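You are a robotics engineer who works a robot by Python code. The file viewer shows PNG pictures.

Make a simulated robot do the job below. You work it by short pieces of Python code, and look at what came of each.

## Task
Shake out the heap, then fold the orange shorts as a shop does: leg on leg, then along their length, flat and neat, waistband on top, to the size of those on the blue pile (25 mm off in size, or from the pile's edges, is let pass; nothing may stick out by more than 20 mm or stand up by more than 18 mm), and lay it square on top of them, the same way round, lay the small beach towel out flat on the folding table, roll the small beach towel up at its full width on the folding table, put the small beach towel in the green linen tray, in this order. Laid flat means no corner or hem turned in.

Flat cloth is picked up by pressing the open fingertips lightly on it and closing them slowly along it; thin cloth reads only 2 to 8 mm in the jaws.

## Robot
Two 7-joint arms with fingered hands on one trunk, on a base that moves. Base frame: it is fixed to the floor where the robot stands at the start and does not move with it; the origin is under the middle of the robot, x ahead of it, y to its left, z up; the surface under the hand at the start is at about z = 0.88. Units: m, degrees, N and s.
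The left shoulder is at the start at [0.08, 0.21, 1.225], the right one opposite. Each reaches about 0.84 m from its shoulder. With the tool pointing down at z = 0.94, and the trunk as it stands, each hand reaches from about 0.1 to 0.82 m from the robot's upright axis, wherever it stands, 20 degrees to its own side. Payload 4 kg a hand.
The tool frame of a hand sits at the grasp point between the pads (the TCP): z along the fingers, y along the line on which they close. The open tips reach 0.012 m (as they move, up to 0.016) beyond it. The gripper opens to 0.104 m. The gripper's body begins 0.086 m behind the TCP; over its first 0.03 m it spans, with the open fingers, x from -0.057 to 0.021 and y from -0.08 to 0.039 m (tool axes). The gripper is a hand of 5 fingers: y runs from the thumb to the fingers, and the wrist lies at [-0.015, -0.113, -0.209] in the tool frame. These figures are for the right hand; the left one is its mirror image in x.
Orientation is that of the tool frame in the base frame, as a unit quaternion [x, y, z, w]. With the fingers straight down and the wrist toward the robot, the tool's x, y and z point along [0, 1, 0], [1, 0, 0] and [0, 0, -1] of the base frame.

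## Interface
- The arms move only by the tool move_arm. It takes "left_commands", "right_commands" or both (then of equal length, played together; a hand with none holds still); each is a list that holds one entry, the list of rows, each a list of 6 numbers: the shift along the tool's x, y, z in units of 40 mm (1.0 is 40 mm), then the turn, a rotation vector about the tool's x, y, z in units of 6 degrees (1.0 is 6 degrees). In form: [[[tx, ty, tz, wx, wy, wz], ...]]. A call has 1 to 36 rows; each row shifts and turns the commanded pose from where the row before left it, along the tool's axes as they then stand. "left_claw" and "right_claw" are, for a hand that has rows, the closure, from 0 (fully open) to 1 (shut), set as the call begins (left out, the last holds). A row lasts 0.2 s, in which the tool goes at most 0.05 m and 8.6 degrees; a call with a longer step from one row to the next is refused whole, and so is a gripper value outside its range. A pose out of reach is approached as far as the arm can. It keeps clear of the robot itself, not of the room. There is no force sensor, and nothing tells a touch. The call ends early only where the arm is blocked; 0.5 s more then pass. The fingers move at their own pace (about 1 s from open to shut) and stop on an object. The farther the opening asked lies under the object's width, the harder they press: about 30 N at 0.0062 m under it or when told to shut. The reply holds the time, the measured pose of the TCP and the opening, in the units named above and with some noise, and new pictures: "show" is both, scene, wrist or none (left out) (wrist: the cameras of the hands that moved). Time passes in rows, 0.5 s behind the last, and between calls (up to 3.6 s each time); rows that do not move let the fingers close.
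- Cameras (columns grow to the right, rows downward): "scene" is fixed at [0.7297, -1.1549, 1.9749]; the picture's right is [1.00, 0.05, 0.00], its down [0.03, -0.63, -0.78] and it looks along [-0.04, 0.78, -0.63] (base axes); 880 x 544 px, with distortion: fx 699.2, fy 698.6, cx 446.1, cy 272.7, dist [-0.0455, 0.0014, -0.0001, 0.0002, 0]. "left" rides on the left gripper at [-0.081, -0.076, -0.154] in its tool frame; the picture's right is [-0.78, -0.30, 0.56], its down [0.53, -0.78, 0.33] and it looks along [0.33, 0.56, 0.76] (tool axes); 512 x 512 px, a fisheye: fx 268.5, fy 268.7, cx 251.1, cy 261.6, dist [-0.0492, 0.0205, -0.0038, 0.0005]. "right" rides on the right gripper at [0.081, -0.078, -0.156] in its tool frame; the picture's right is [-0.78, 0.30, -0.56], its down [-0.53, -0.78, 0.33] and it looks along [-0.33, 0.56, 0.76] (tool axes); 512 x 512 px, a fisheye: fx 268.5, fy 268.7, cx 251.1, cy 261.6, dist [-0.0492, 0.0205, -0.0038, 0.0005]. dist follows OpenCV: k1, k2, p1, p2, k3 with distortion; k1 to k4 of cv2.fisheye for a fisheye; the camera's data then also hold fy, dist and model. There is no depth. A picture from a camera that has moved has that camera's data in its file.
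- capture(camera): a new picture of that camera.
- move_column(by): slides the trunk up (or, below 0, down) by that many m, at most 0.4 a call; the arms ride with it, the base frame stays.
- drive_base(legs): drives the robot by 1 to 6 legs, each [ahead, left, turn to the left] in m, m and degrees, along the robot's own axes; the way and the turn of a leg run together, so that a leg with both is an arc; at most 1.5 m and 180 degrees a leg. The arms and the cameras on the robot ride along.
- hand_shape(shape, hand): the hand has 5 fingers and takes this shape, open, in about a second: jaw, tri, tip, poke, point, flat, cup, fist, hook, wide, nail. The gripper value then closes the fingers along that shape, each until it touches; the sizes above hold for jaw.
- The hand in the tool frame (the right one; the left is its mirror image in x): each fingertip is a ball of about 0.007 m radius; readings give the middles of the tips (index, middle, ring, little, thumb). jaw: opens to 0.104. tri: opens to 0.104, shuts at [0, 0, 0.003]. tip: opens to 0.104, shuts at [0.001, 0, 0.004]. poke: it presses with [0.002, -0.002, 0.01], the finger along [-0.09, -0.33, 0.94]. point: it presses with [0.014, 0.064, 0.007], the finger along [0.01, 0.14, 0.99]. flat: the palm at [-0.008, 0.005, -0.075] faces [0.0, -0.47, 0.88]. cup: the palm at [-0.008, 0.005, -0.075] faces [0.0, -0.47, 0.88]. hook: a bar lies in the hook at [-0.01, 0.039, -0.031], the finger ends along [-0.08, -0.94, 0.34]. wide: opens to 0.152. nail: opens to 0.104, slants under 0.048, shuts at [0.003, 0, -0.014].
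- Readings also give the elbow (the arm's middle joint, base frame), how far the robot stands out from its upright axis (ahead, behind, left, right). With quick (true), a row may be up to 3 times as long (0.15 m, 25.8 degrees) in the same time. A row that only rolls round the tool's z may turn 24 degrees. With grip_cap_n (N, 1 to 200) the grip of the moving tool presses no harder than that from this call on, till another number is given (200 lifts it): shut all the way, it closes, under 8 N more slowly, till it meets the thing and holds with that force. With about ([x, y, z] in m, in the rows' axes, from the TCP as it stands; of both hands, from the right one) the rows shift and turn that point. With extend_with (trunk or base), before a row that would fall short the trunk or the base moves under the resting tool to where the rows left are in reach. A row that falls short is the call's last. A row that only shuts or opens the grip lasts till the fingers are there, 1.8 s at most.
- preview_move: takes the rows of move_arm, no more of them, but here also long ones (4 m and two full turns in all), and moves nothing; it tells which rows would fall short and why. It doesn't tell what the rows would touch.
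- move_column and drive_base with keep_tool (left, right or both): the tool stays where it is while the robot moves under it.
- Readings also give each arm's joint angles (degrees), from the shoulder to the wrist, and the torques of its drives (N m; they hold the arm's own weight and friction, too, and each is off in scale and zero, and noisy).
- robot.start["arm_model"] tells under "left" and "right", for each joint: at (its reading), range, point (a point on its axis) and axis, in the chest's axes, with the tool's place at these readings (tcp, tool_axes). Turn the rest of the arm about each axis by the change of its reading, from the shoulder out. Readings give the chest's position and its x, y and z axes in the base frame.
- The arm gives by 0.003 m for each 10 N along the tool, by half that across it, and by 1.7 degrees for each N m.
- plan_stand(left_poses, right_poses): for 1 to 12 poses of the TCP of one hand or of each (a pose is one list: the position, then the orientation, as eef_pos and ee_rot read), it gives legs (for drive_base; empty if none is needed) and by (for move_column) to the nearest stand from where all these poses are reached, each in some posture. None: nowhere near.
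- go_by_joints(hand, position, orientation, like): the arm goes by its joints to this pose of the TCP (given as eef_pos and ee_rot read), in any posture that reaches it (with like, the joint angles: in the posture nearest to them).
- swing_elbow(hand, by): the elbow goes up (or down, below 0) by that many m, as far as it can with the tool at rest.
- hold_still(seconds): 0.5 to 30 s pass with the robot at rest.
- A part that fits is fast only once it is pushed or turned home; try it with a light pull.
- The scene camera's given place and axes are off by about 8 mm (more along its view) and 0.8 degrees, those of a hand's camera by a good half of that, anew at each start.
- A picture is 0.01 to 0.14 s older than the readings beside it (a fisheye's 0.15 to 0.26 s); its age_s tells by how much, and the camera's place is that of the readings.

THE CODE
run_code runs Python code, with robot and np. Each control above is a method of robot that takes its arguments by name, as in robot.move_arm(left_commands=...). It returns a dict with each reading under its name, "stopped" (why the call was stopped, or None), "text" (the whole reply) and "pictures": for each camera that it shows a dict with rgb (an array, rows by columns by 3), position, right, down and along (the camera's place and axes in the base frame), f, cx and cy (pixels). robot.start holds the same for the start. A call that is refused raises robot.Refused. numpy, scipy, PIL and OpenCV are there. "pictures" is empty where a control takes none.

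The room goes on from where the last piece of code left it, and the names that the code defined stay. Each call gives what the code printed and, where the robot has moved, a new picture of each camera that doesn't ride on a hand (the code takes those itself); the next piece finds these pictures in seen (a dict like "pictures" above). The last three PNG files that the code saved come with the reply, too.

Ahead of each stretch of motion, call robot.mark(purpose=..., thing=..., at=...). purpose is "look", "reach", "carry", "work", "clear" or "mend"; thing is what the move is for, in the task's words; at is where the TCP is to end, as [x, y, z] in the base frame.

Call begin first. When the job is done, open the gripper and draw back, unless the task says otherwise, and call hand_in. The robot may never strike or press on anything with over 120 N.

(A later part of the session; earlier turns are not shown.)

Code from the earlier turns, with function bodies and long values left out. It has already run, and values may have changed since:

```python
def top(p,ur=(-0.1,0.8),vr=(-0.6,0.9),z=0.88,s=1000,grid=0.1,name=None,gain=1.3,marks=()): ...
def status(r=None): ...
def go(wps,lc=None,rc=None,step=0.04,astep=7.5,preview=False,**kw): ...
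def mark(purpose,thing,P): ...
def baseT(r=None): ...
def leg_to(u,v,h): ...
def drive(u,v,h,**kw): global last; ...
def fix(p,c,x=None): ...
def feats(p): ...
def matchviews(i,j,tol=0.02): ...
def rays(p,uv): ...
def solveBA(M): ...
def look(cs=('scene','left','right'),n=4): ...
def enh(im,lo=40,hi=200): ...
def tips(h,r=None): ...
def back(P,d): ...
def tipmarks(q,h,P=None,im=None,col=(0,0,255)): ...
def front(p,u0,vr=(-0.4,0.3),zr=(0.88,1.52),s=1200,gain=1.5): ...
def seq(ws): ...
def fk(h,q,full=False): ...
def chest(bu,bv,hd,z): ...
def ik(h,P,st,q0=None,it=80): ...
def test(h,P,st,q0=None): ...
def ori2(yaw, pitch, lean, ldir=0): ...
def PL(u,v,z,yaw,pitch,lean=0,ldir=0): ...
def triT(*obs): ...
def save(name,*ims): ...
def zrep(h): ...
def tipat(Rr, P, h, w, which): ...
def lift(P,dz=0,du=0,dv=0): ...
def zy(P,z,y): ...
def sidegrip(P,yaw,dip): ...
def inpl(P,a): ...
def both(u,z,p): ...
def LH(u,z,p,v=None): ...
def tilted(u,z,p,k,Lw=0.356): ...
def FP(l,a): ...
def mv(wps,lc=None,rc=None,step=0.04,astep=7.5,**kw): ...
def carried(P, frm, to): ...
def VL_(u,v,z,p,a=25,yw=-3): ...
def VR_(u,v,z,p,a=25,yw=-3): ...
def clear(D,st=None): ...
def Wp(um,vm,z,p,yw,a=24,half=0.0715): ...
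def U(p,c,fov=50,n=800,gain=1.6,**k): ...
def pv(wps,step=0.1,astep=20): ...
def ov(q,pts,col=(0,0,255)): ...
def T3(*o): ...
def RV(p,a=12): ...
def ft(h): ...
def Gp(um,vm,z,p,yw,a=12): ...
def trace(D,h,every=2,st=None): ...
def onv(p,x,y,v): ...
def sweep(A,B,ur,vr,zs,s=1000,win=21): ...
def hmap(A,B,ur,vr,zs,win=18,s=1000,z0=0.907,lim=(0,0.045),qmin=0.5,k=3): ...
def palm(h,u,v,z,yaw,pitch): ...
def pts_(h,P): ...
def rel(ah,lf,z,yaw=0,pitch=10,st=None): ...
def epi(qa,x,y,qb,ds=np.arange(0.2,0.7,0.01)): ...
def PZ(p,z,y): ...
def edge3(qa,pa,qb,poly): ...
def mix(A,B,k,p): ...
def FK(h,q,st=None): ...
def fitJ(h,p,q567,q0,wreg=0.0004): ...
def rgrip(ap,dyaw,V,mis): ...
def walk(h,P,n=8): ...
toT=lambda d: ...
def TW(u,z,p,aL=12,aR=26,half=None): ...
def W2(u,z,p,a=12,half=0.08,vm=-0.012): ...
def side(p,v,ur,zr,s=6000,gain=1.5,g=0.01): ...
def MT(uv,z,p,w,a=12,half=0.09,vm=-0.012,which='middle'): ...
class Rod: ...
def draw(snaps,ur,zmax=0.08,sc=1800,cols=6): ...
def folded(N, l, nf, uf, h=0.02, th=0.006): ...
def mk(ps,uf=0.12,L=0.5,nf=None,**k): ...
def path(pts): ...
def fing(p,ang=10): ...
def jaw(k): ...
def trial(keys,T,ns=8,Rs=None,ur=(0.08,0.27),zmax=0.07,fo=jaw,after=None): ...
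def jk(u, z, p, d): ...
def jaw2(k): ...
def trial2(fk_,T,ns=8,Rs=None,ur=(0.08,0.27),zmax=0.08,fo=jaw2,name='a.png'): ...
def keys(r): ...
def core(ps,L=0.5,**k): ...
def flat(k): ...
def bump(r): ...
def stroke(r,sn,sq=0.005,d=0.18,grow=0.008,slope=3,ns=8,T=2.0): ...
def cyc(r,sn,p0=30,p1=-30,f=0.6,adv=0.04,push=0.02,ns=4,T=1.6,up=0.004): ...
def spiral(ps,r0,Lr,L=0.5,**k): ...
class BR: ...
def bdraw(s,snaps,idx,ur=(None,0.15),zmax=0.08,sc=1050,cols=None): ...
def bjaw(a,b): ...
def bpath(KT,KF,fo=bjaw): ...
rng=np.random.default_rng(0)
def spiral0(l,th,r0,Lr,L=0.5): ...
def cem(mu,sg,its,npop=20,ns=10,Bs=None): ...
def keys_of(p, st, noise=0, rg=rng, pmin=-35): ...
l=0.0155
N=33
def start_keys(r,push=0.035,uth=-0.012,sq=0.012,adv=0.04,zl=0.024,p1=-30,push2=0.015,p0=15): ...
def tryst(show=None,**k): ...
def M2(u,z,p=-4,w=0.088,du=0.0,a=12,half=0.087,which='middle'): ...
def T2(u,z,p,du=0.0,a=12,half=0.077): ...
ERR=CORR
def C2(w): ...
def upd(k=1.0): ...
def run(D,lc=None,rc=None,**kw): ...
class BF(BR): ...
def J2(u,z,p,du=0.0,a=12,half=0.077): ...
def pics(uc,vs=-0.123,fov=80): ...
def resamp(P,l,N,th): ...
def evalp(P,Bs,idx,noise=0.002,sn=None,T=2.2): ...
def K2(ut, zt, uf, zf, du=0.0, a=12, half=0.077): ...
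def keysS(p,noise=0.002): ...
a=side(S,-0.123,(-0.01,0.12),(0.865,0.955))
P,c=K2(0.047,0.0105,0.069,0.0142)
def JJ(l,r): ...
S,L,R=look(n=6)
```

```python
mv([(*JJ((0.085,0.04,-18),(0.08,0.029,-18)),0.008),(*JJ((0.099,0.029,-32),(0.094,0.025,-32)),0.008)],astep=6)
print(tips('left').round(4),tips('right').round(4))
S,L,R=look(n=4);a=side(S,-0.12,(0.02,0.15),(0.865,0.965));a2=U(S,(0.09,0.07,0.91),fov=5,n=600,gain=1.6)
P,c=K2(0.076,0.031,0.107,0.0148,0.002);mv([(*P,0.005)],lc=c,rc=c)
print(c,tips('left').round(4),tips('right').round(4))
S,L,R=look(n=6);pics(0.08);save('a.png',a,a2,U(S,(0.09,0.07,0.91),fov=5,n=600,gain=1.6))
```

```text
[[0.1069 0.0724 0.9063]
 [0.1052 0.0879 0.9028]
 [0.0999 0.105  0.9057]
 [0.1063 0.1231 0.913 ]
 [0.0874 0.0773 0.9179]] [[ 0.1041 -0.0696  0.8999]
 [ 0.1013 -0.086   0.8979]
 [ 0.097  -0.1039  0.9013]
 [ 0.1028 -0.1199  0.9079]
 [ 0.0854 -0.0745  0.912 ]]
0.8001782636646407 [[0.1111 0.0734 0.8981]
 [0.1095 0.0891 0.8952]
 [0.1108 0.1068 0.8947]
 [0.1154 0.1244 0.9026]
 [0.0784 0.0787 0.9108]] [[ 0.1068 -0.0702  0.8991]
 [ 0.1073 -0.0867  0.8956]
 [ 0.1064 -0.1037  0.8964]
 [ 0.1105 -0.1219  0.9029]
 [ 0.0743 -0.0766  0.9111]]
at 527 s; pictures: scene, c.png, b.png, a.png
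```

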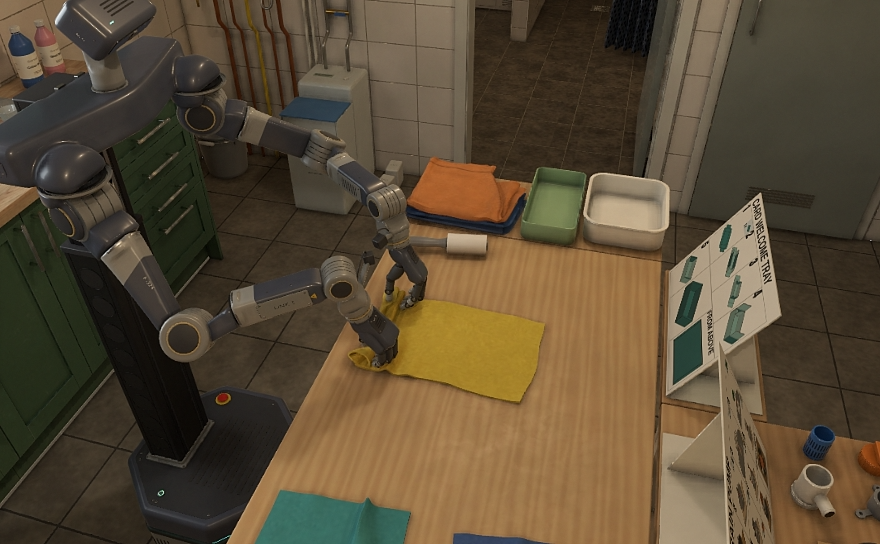

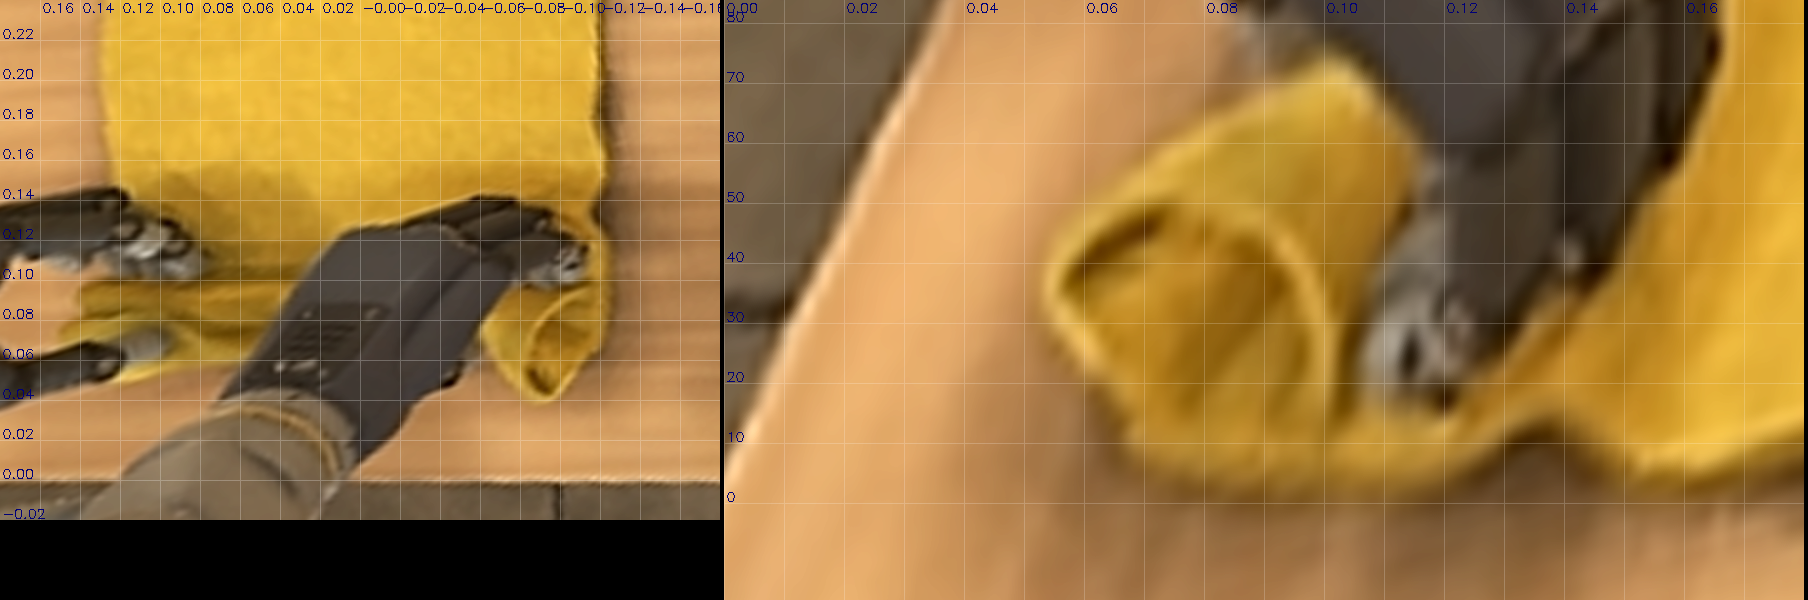

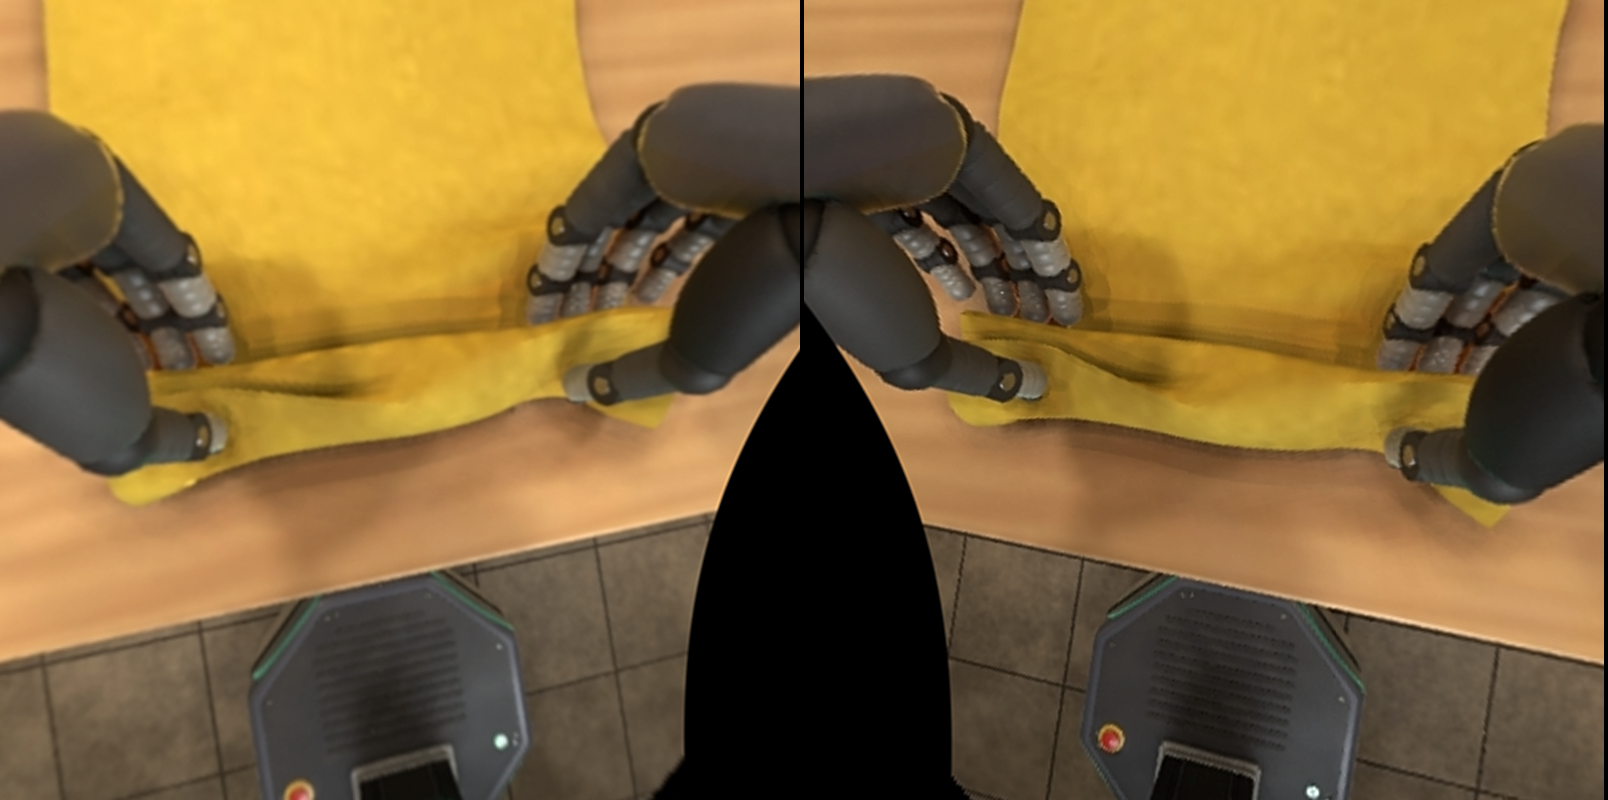

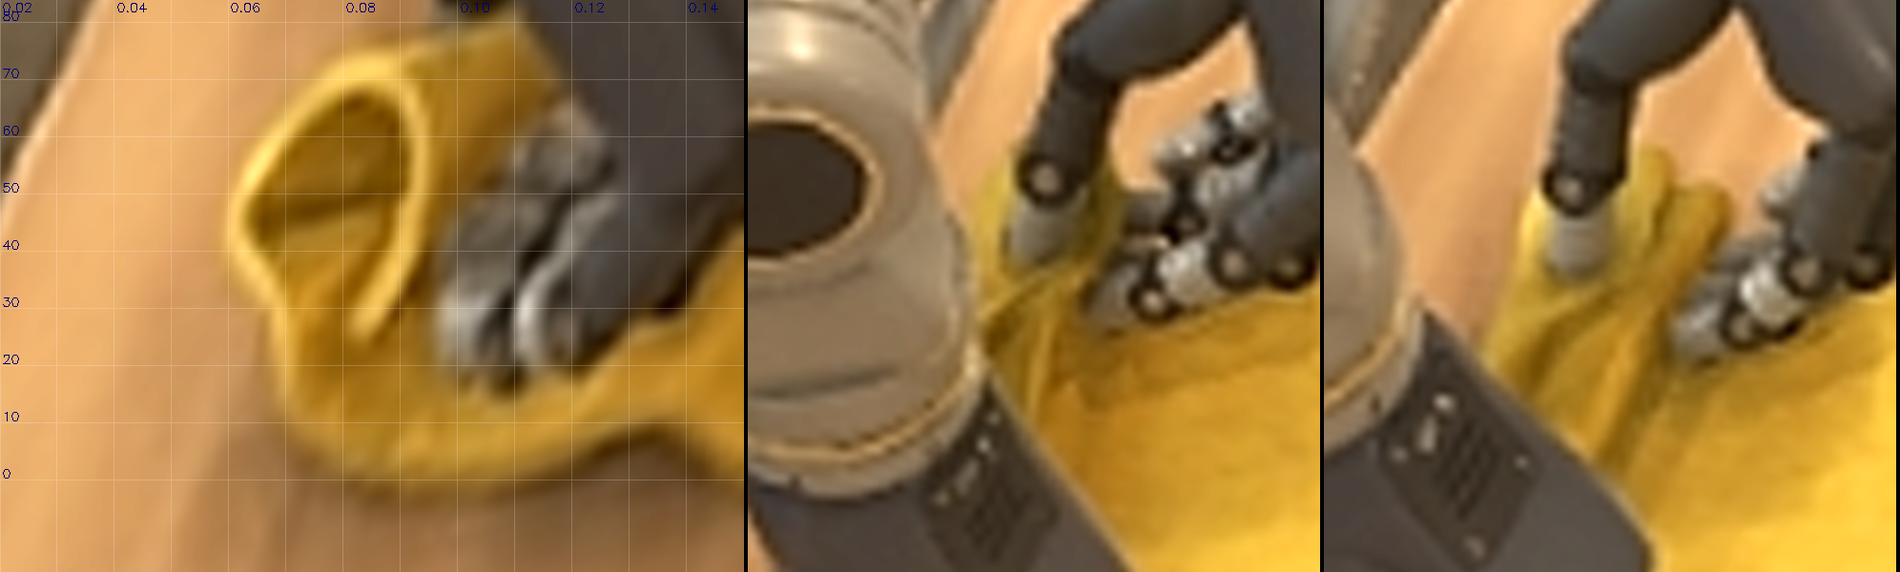

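```python
XS=[];PP=[];AF=[]
for k in range(40):
    th=rng.uniform(0.005,0.0058);hh=rng.uniform(0.038,0.05)
    XS.append(resamp([0.096+1.55j*th,0.098+0.55j*hh,0.092+1j*hh,0.078+1j*(hh+0.001),0.0845+0.03j,0.072+0.016j,0.068+0.008j,0.074+0.5j*th] if k%2 else [0.096+1.55j*th,0.1+0.6j*hh,0.096+0.9j*hh,0.086+0.9j*hh,0.084+0.026j,0.066+0.014j,0.07+0.5j*th],l,N,th));PP.append((rng.uniform(0.015,0.021),th,rng.uniform(0.4,0.9),rng.uniform(0.7,1.2)));AF.append(rng.uniform(0.0,0.2))
G3=BF(XS,l,*np.array(PP).T,af=AF);o=np.ones(40);sn=[]
G3.go(bpath([0.064*o+0.032j,0.075*o+0.03j,0.075*o+0.03j],[0.109*o+0.0145j,0.107*o+0.0145j,0.107*o+0.0145j]),0.3,sn);st=G3.stats();print(st['turn'].round(),st['h'].round(3))
G3=G3.sub(np.nonzero(st['turn']>230)[0])
def tr(keys,show=None):
    r=G3.sub(np.arange(G3.B));o=np.ones(r.B);dz=1j*rng.normal(0,0.001,r.B);K=[(0.075,0.03,0.107,0.0145)]+keys;e=K[-1];K+=[(e[0],e[1]+0.04,e[2],e[3]+0.04)]*2;sn=[]
    r.go(bpath([k[0]*o+1j*k[1]+dz for k in K],[k[2]*o+1j*k[3] for k in K]),0.3*len(K),sn,12);s=r.stats();g=s['turn']>330
    print(keys,'ok',g.mean().round(2),'W',s['W'][g].mean().round(3),'tuck',((s['u1']-r.x[:,0].real))[g].mean().round(3),'u0',s['u0'][g].mean().round(3),'slide',(s['far']-G3.stats()['far']).mean().round(3))
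    if show: save(show,bdraw(r,sn,range(8),ur=(0.05,0.195),zmax=0.06))
tr([(0.10,0.03,0.15,0.015),(0.125,0.028,0.195,0.02)],'a.png')
tr([(0.10,0.036,0.15,0.015),(0.13,0.032,0.195,0.02)])
tr([(0.092,0.036,0.12,0.015),(0.11,0.033,0.15,0.015),(0.135,0.028,0.195,0.02)])
tr([(0.092,0.036,0.12,0.015),(0.115,0.033,0.15,0.015),(0.15,0.027,0.21,0.02)],'b.png')
tr([(0.105,0.027,0.15,0.015),(0.14,0.024,0.21,0.02)])
```

```text
[297. 306. 284. 307. 297. 307. 297. 310. 299. 276. 293. 308. 297. 286.
 297. 279. 294. 306. 292. 312. 298. 283. 280. 293. 297. 310. 293. 304.
 297. 304. 290. 307. 298. 285. 291. 288. 288. 289. 294. 305.] [0.039 0.042 0.032 0.043 0.039 0.042 0.04  0.043 0.04  0.039 0.039 0.04
 0.039 0.039 0.039 0.039 0.039 0.039 0.039 0.044 0.04  0.04  0.038 0.04
 0.04  0.044 0.039 0.039 0.039 0.04  0.039 0.042 0.04  0.037 0.039 0.04
 0.038 0.039 0.039 0.041]
[(0.1, 0.03, 0.15, 0.015), (0.125, 0.028, 0.195, 0.02)] ok 0.95 W 0.05 tuck 0.031 u0 0.087 slide 0.0
[(0.1, 0.036, 0.15, 0.015), (0.13, 0.032, 0.195, 0.02)] ok 0.82 W 0.048 tuck 0.027 u0 0.08 slide 0.0
[(0.092, 0.036, 0.12, 0.015), (0.11, 0.033, 0.15, 0.015), (0.135, 0.028, 0.195, 0.02)] ok 0.75 W 0.059 tuck 0.027 u0 0.091 slide 0.0
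[(0.092, 0.036, 0.12, 0.015), (0.115, 0.033, 0.15, 0.015), (0.15, 0.027, 0.21, 0.02)] ok 0.82 W 0.064 tuck 0.029 u0 0.096 slide 0.0
[(0.105, 0.027, 0.15, 0.015), (0.14, 0.024, 0.21, 0.02)] ok 0.92 W 0.055 tuck 0.033 u0 0.094 slide 0.0
at 527 s; pictures: a.png, b.png
```

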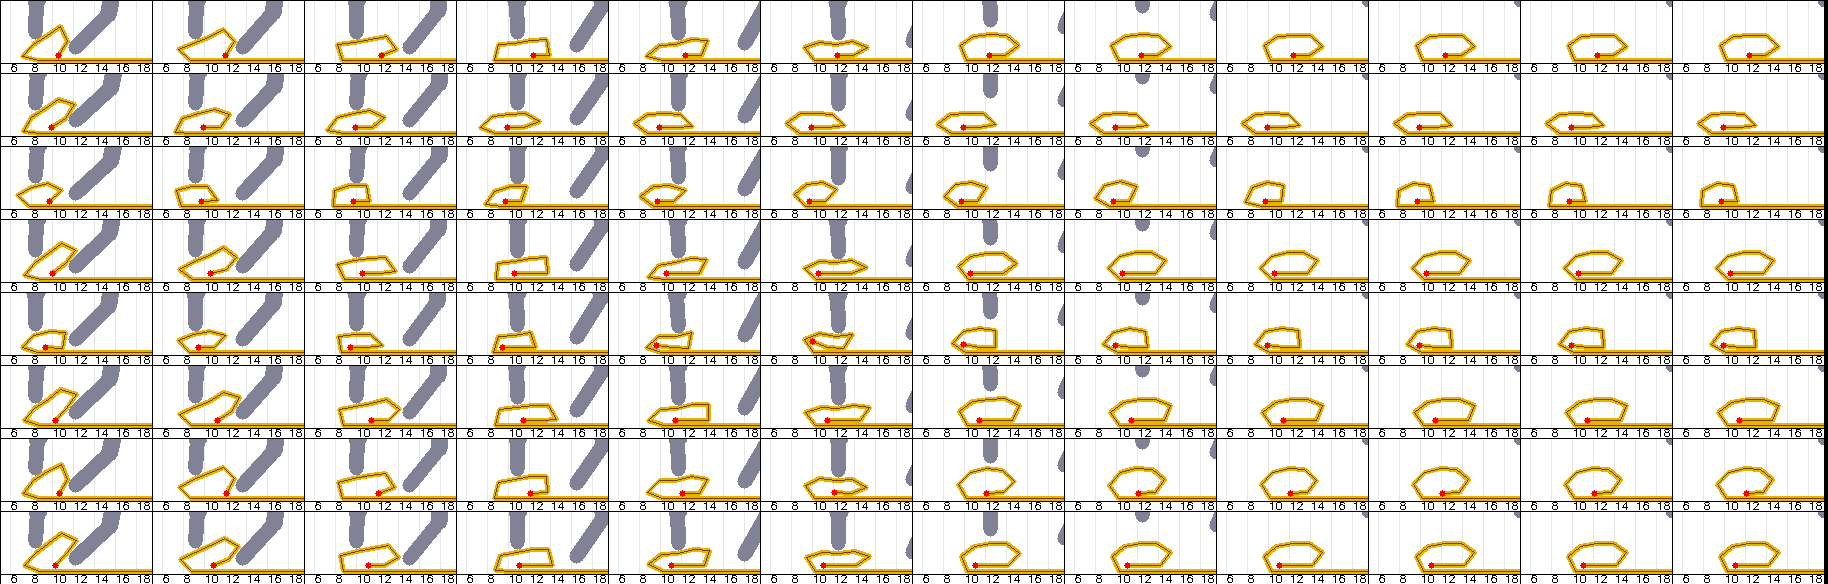

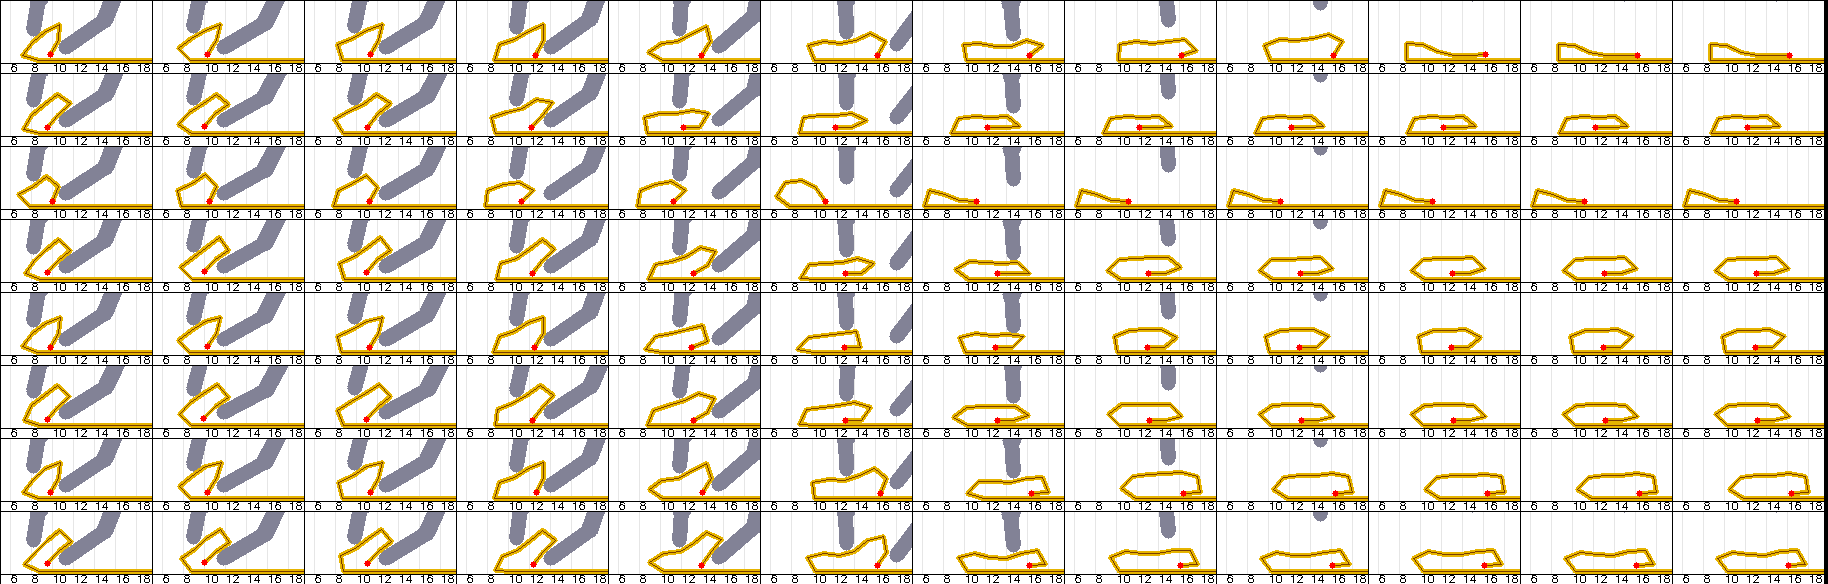

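```python
P,c=K2(0.086,0.030,0.117,0.0148,0.002);mv([(*P,0.006)])
P1,c=K2(0.100,0.029,0.152,0.0165,0.002);P2,c=K2(0.127,0.027,0.180,0.0185,0.002);mv([(*P1,0.025),(*P2,0.009)],lc=c,rc=c,astep=8.4)
print(c,tips('left').round(4),tips('right').round(4))
S,L,R=look(n=6);pics(0.11,-0.118);save('a.png',U(S,(0.11,-0.1,0.9),fov=5,n=600,gain=1.6),U(S,(0.11,0.07,0.9),fov=5,n=600,gain=1.6))
```

```text
0.6197153541044919 [[0.1831 0.072  0.9046]
 [0.1838 0.0884 0.901 ]
 [0.183  0.1072 0.9   ]
 [0.1864 0.1234 0.9092]
 [0.1287 0.0781 0.9086]] [[ 0.1773 -0.0701  0.9021]
 [ 0.1774 -0.0874  0.8987]
 [ 0.1779 -0.104   0.8983]
 [ 0.18   -0.1215  0.9074]
 [ 0.1238 -0.0766  0.9076]]
at 529 s; pictures: scene, c.png, b.png, a.png
```

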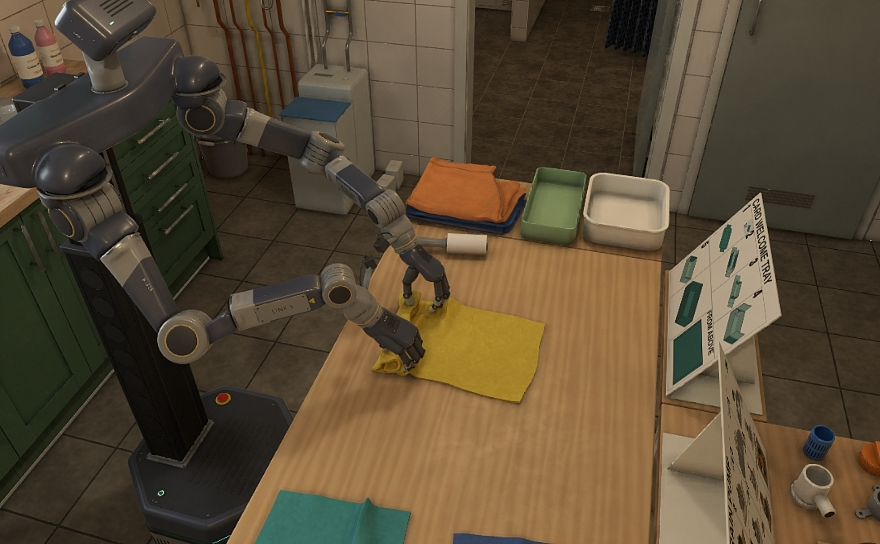

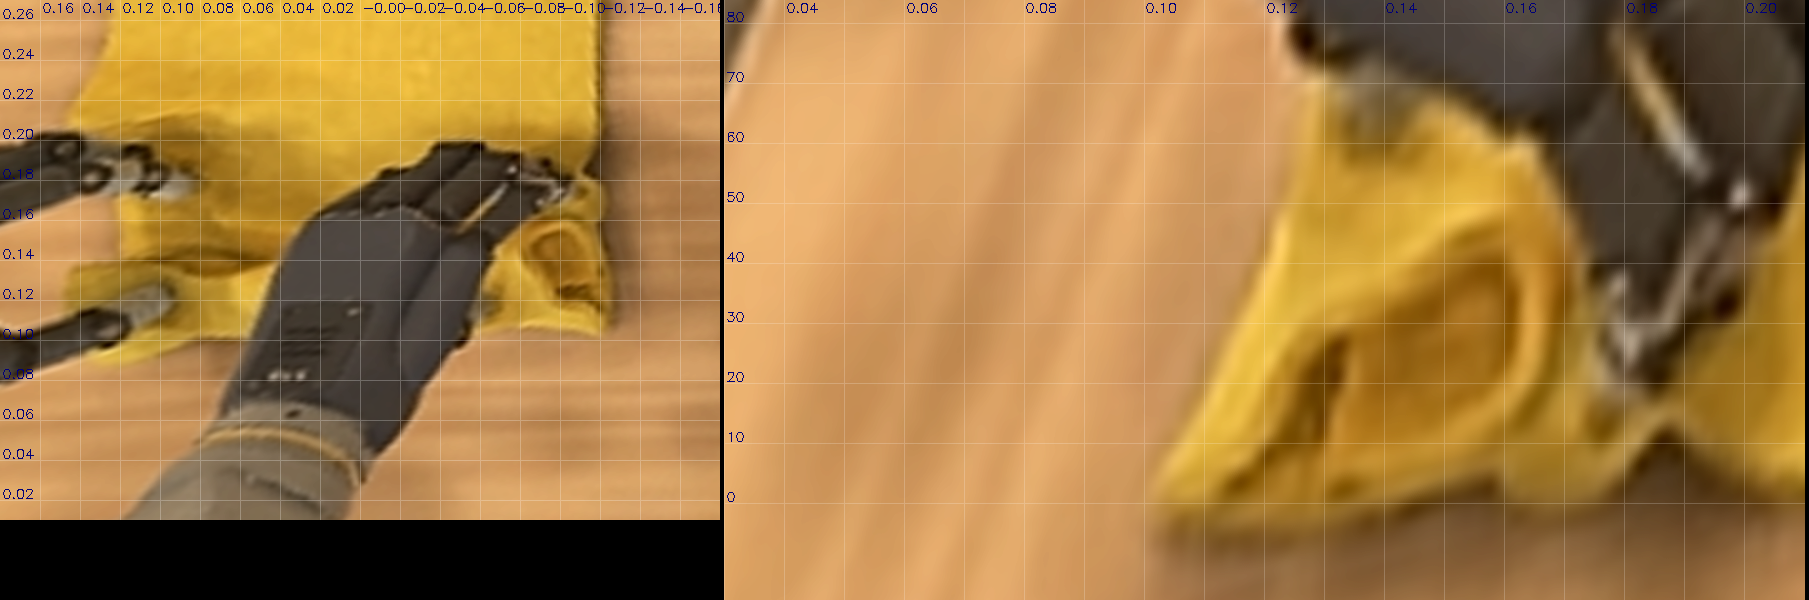

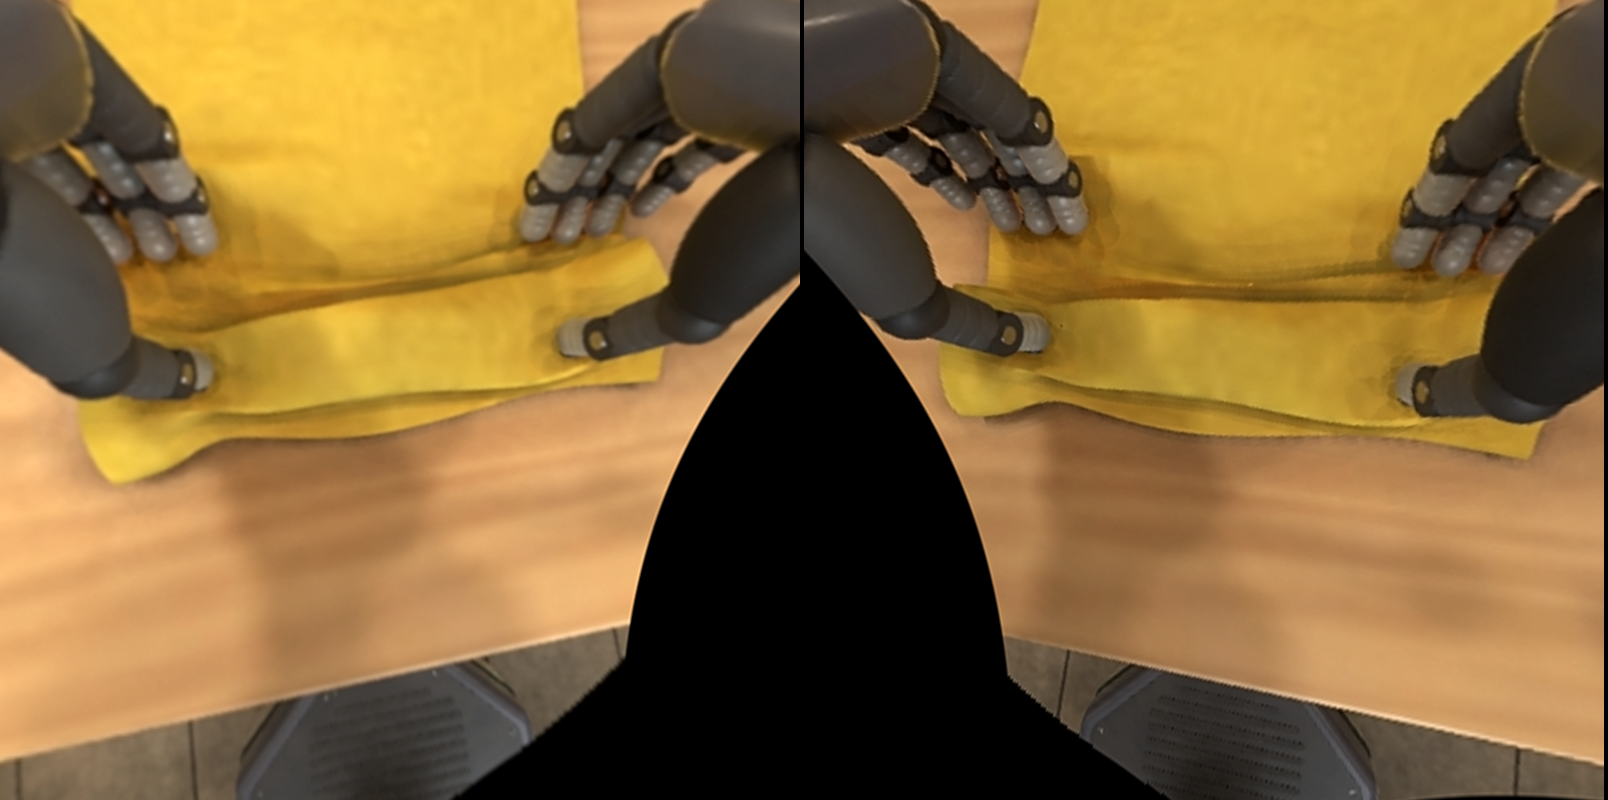

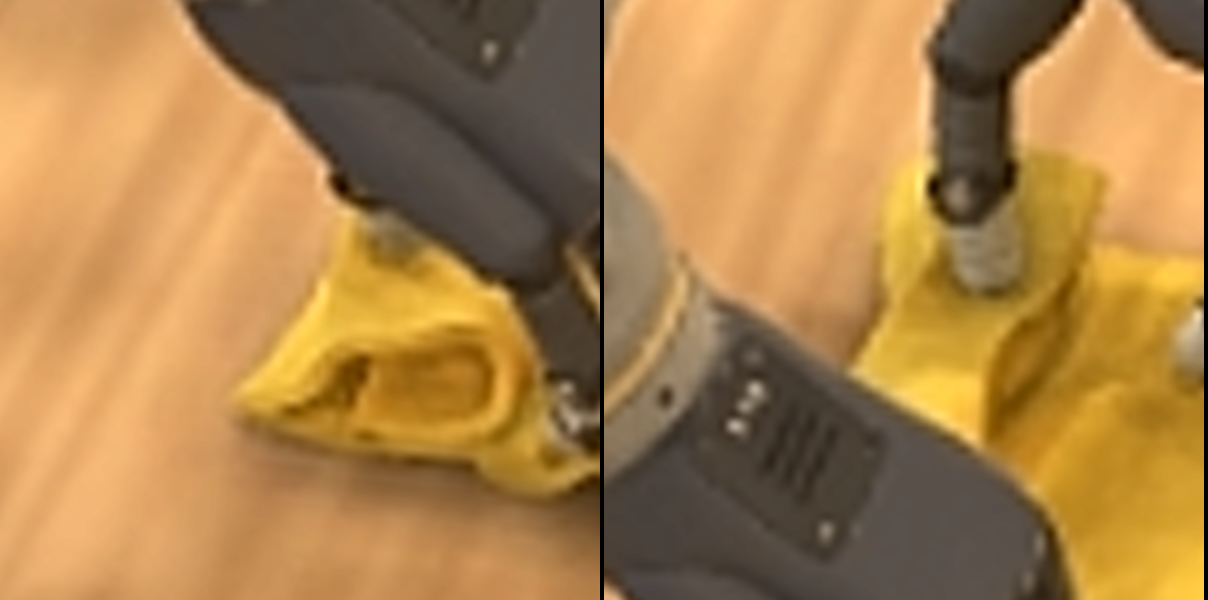

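```python
mark('reach','small beach towel',M2(0.13,0.94,0,0.04)[1])
mv([(*C2(M2(0.185,0.925,-4,0.04)),0.013),(*C2(M2(0.165,0.943,0,0.04)),0.02),(*C2(M2(0.135,0.945,2,0.04,-0.008)),0.02)])
S,L,R=look(n=8);pics(0.13,-0.118);save('a.png',U(S,(0.13,-0.1,0.9),fov=5,n=600,gain=1.6),U(S,(0.12,0.07,0.9),fov=5,n=600,gain=1.6),top(S,(0.05,0.5),(-0.18,0.18),0.886,1330,0.05,gain=1.4))
```

```text
at 531 s; pictures: scene, c.png, b.png, a.png
```

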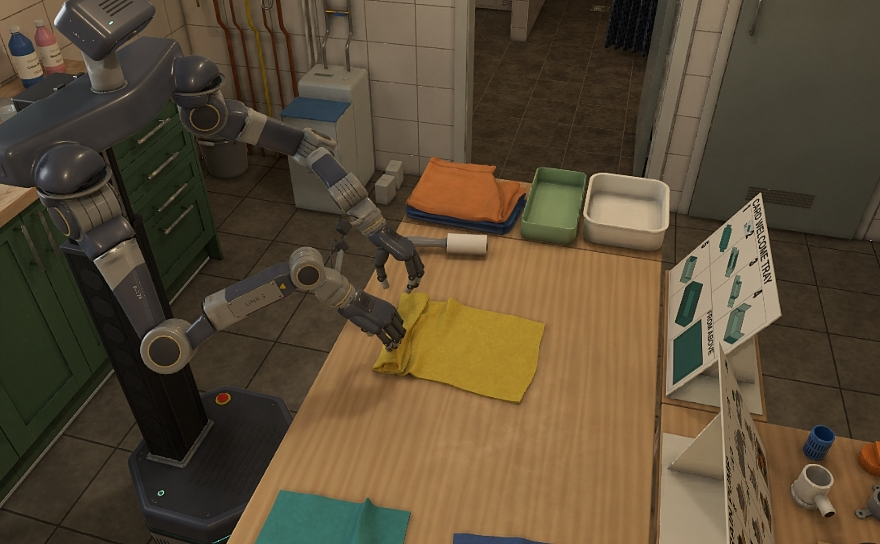

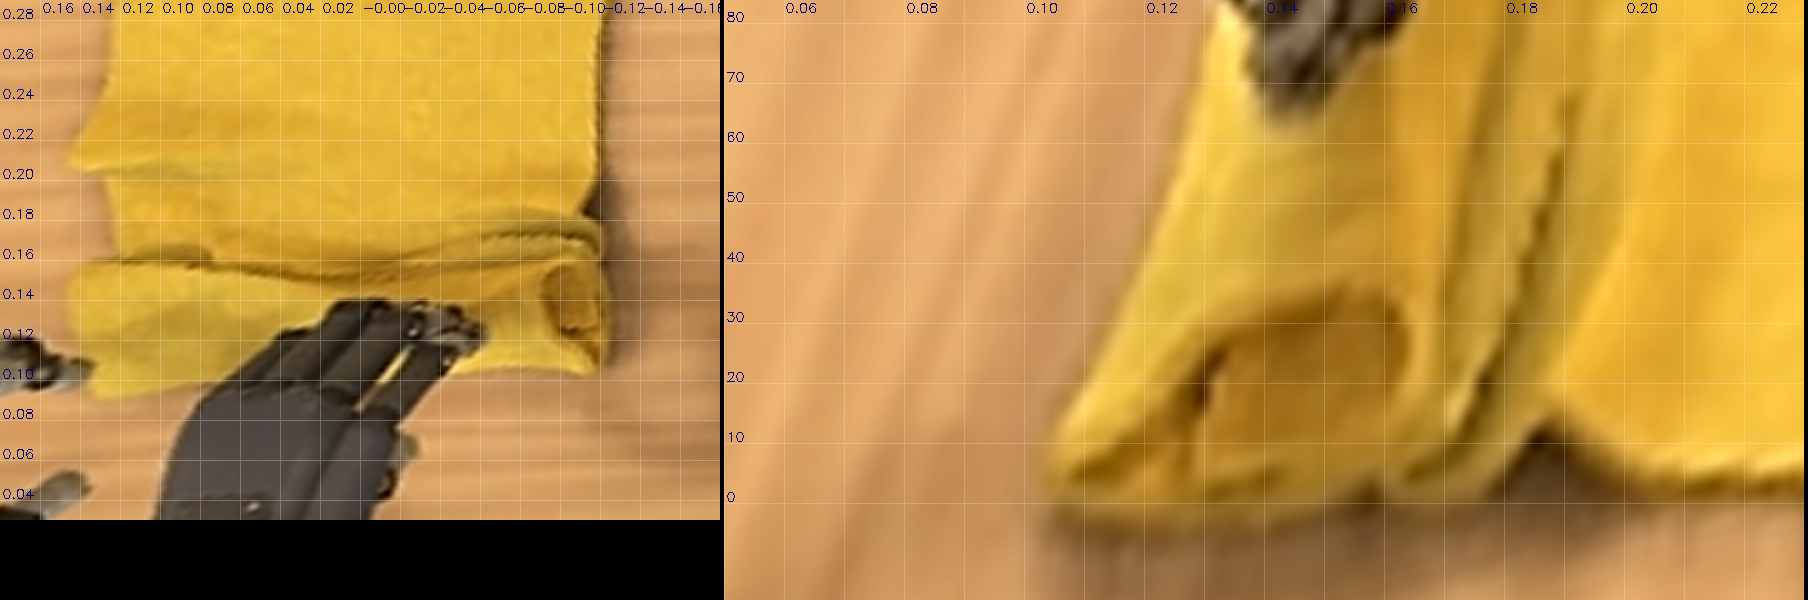

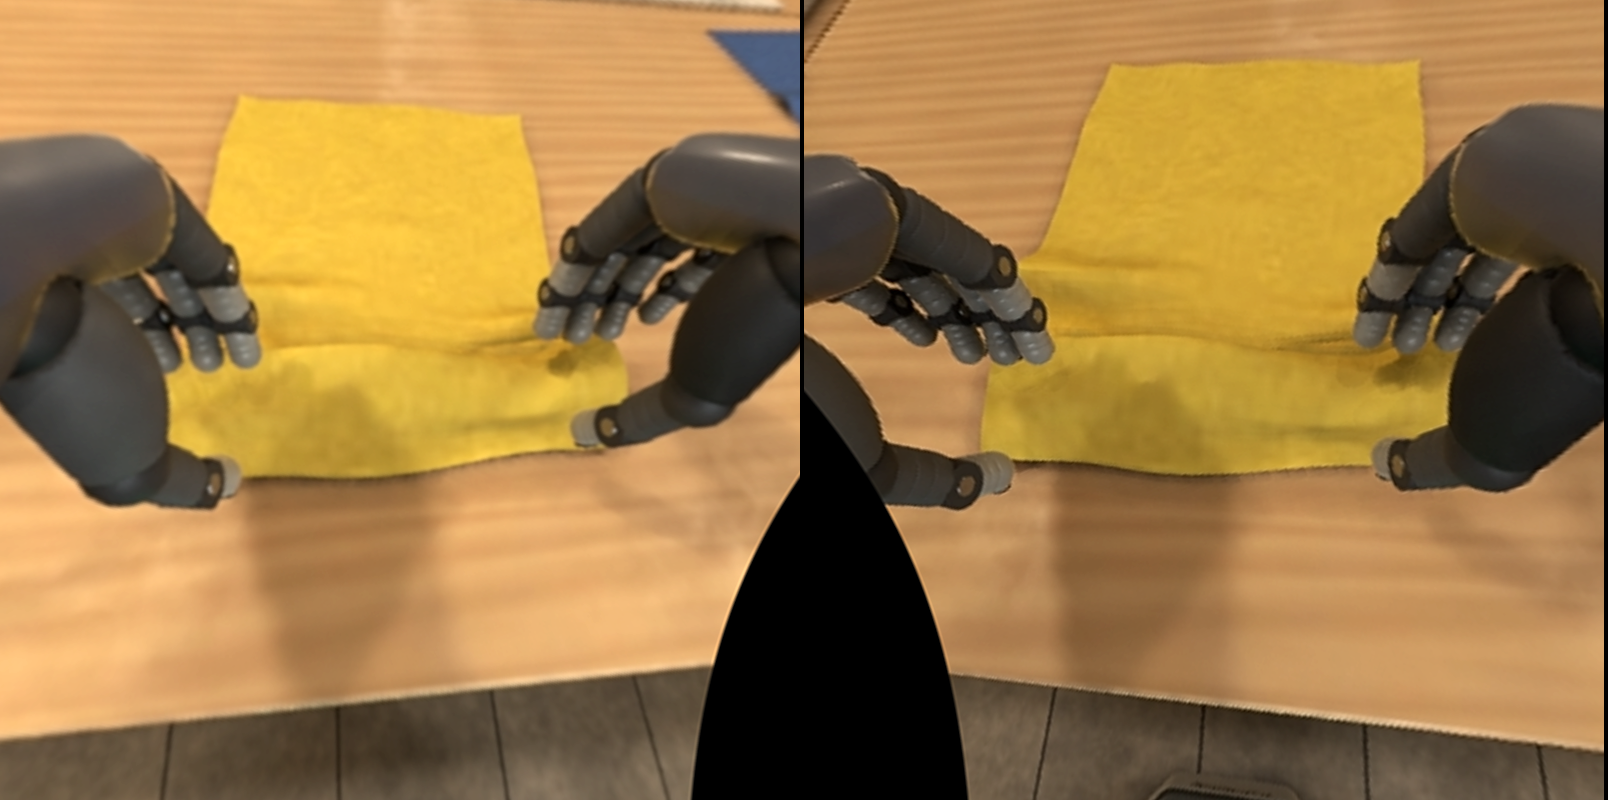

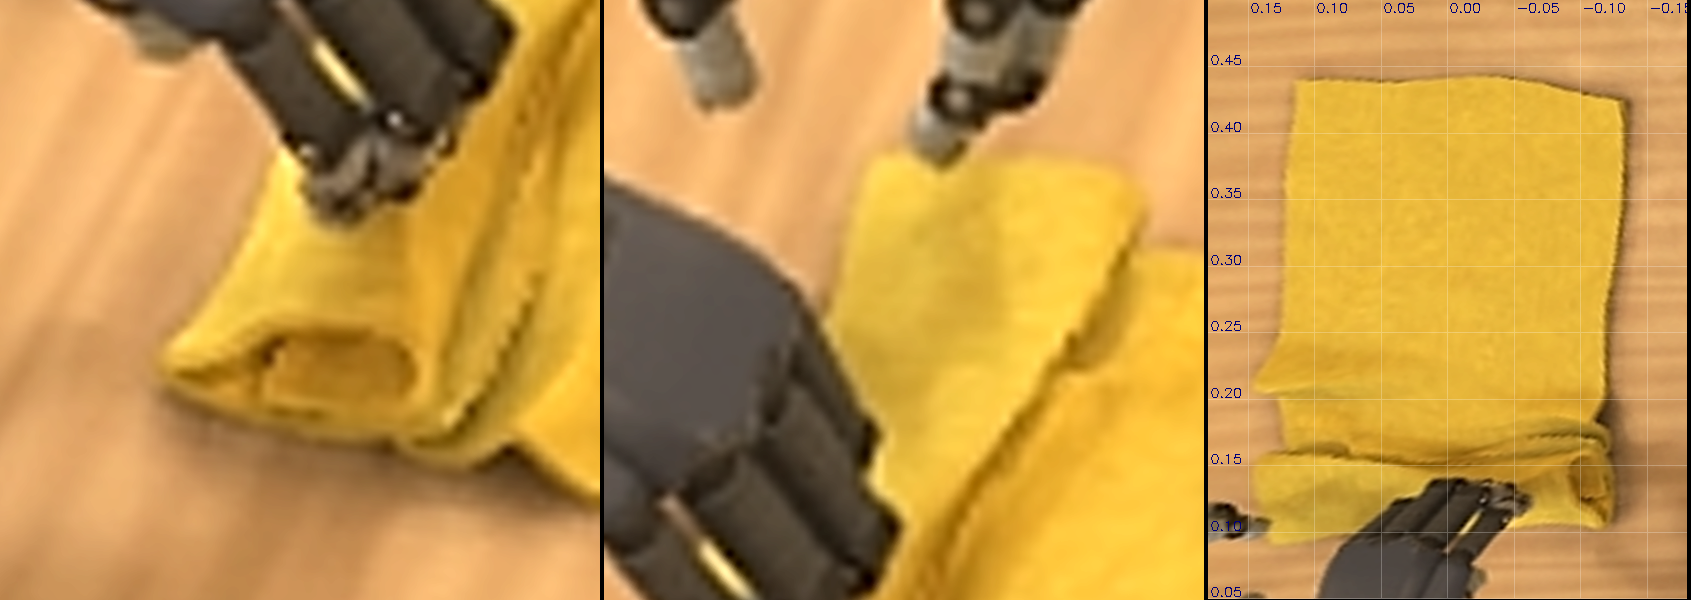

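```python
ERR['left']=np.array([0,0,0.003]);ERR['right']=np.array([0,0,0.0]);VM=0.004
mark('work','small beach towel',M2(0.137,0.899,0,0.055)[1])
mv([(*C2(M2(0.137,0.912,0,0.055,-0.004)),0.017),(*C2(M2(0.137,0.899,0,0.055,-0.004)),0.005)],lc=0.47,rc=0.47)
status();zrep('left');zrep('right');print(tips('left').round(4),tips('right').round(4))
S,L,R=look(n=6);pics(0.13,-0.118)
```

```text
left T [0.0998 0.0826 0.9055] ypr [  0.2   0.9 -12. ] err mm [1.3 1.5 3.3] ang 0.9 w 0.0553 J [37, 52, -84, 84, 30, -57, 55] elb [-0.22  0.36  1.09]
right T [ 0.1075 -0.0728  0.9062] ypr [ 0.1  0.4 11.6] err mm [1.  0.3 1. ] ang 0.6 w 0.0543 J [22, 36, -52, 80, 17, -65, 36] elb [-0.25 -0.29  1.03]
base T [-0.483 -0.004] 0.0 chest z 1.2746 t 532.5 stopped None
left cmd z 0.9022 z 0.9055 tips z [0.9037 0.9004 0.9002 0.9091 0.9024] w 0.0553 tq [-0.08, 9.57, 4.74, 3.53, -0.51, 0.85, -0.17]
right cmd z 0.9052 z 0.9062 tips z [0.9033 0.9003 0.9009 0.9091 0.9023] w 0.0543 tq [0.32, 7.96, 2.23, 3.05, -0.47, 0.68, 0.05]
[[0.1344 0.0758 0.9037]
 [0.1335 0.0931 0.9004]
 [0.1343 0.1099 0.9002]
 [0.1374 0.1273 0.9091]
 [0.0641 0.0822 0.9024]] [[ 0.1418 -0.0662  0.9033]
 [ 0.1413 -0.0828  0.9003]
 [ 0.142  -0.0997  0.9009]
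 [ 0.144  -0.1177  0.9091]
 [ 0.0719 -0.0728  0.9023]]
at 532 s; pictures: scene, c.png, b.png
```

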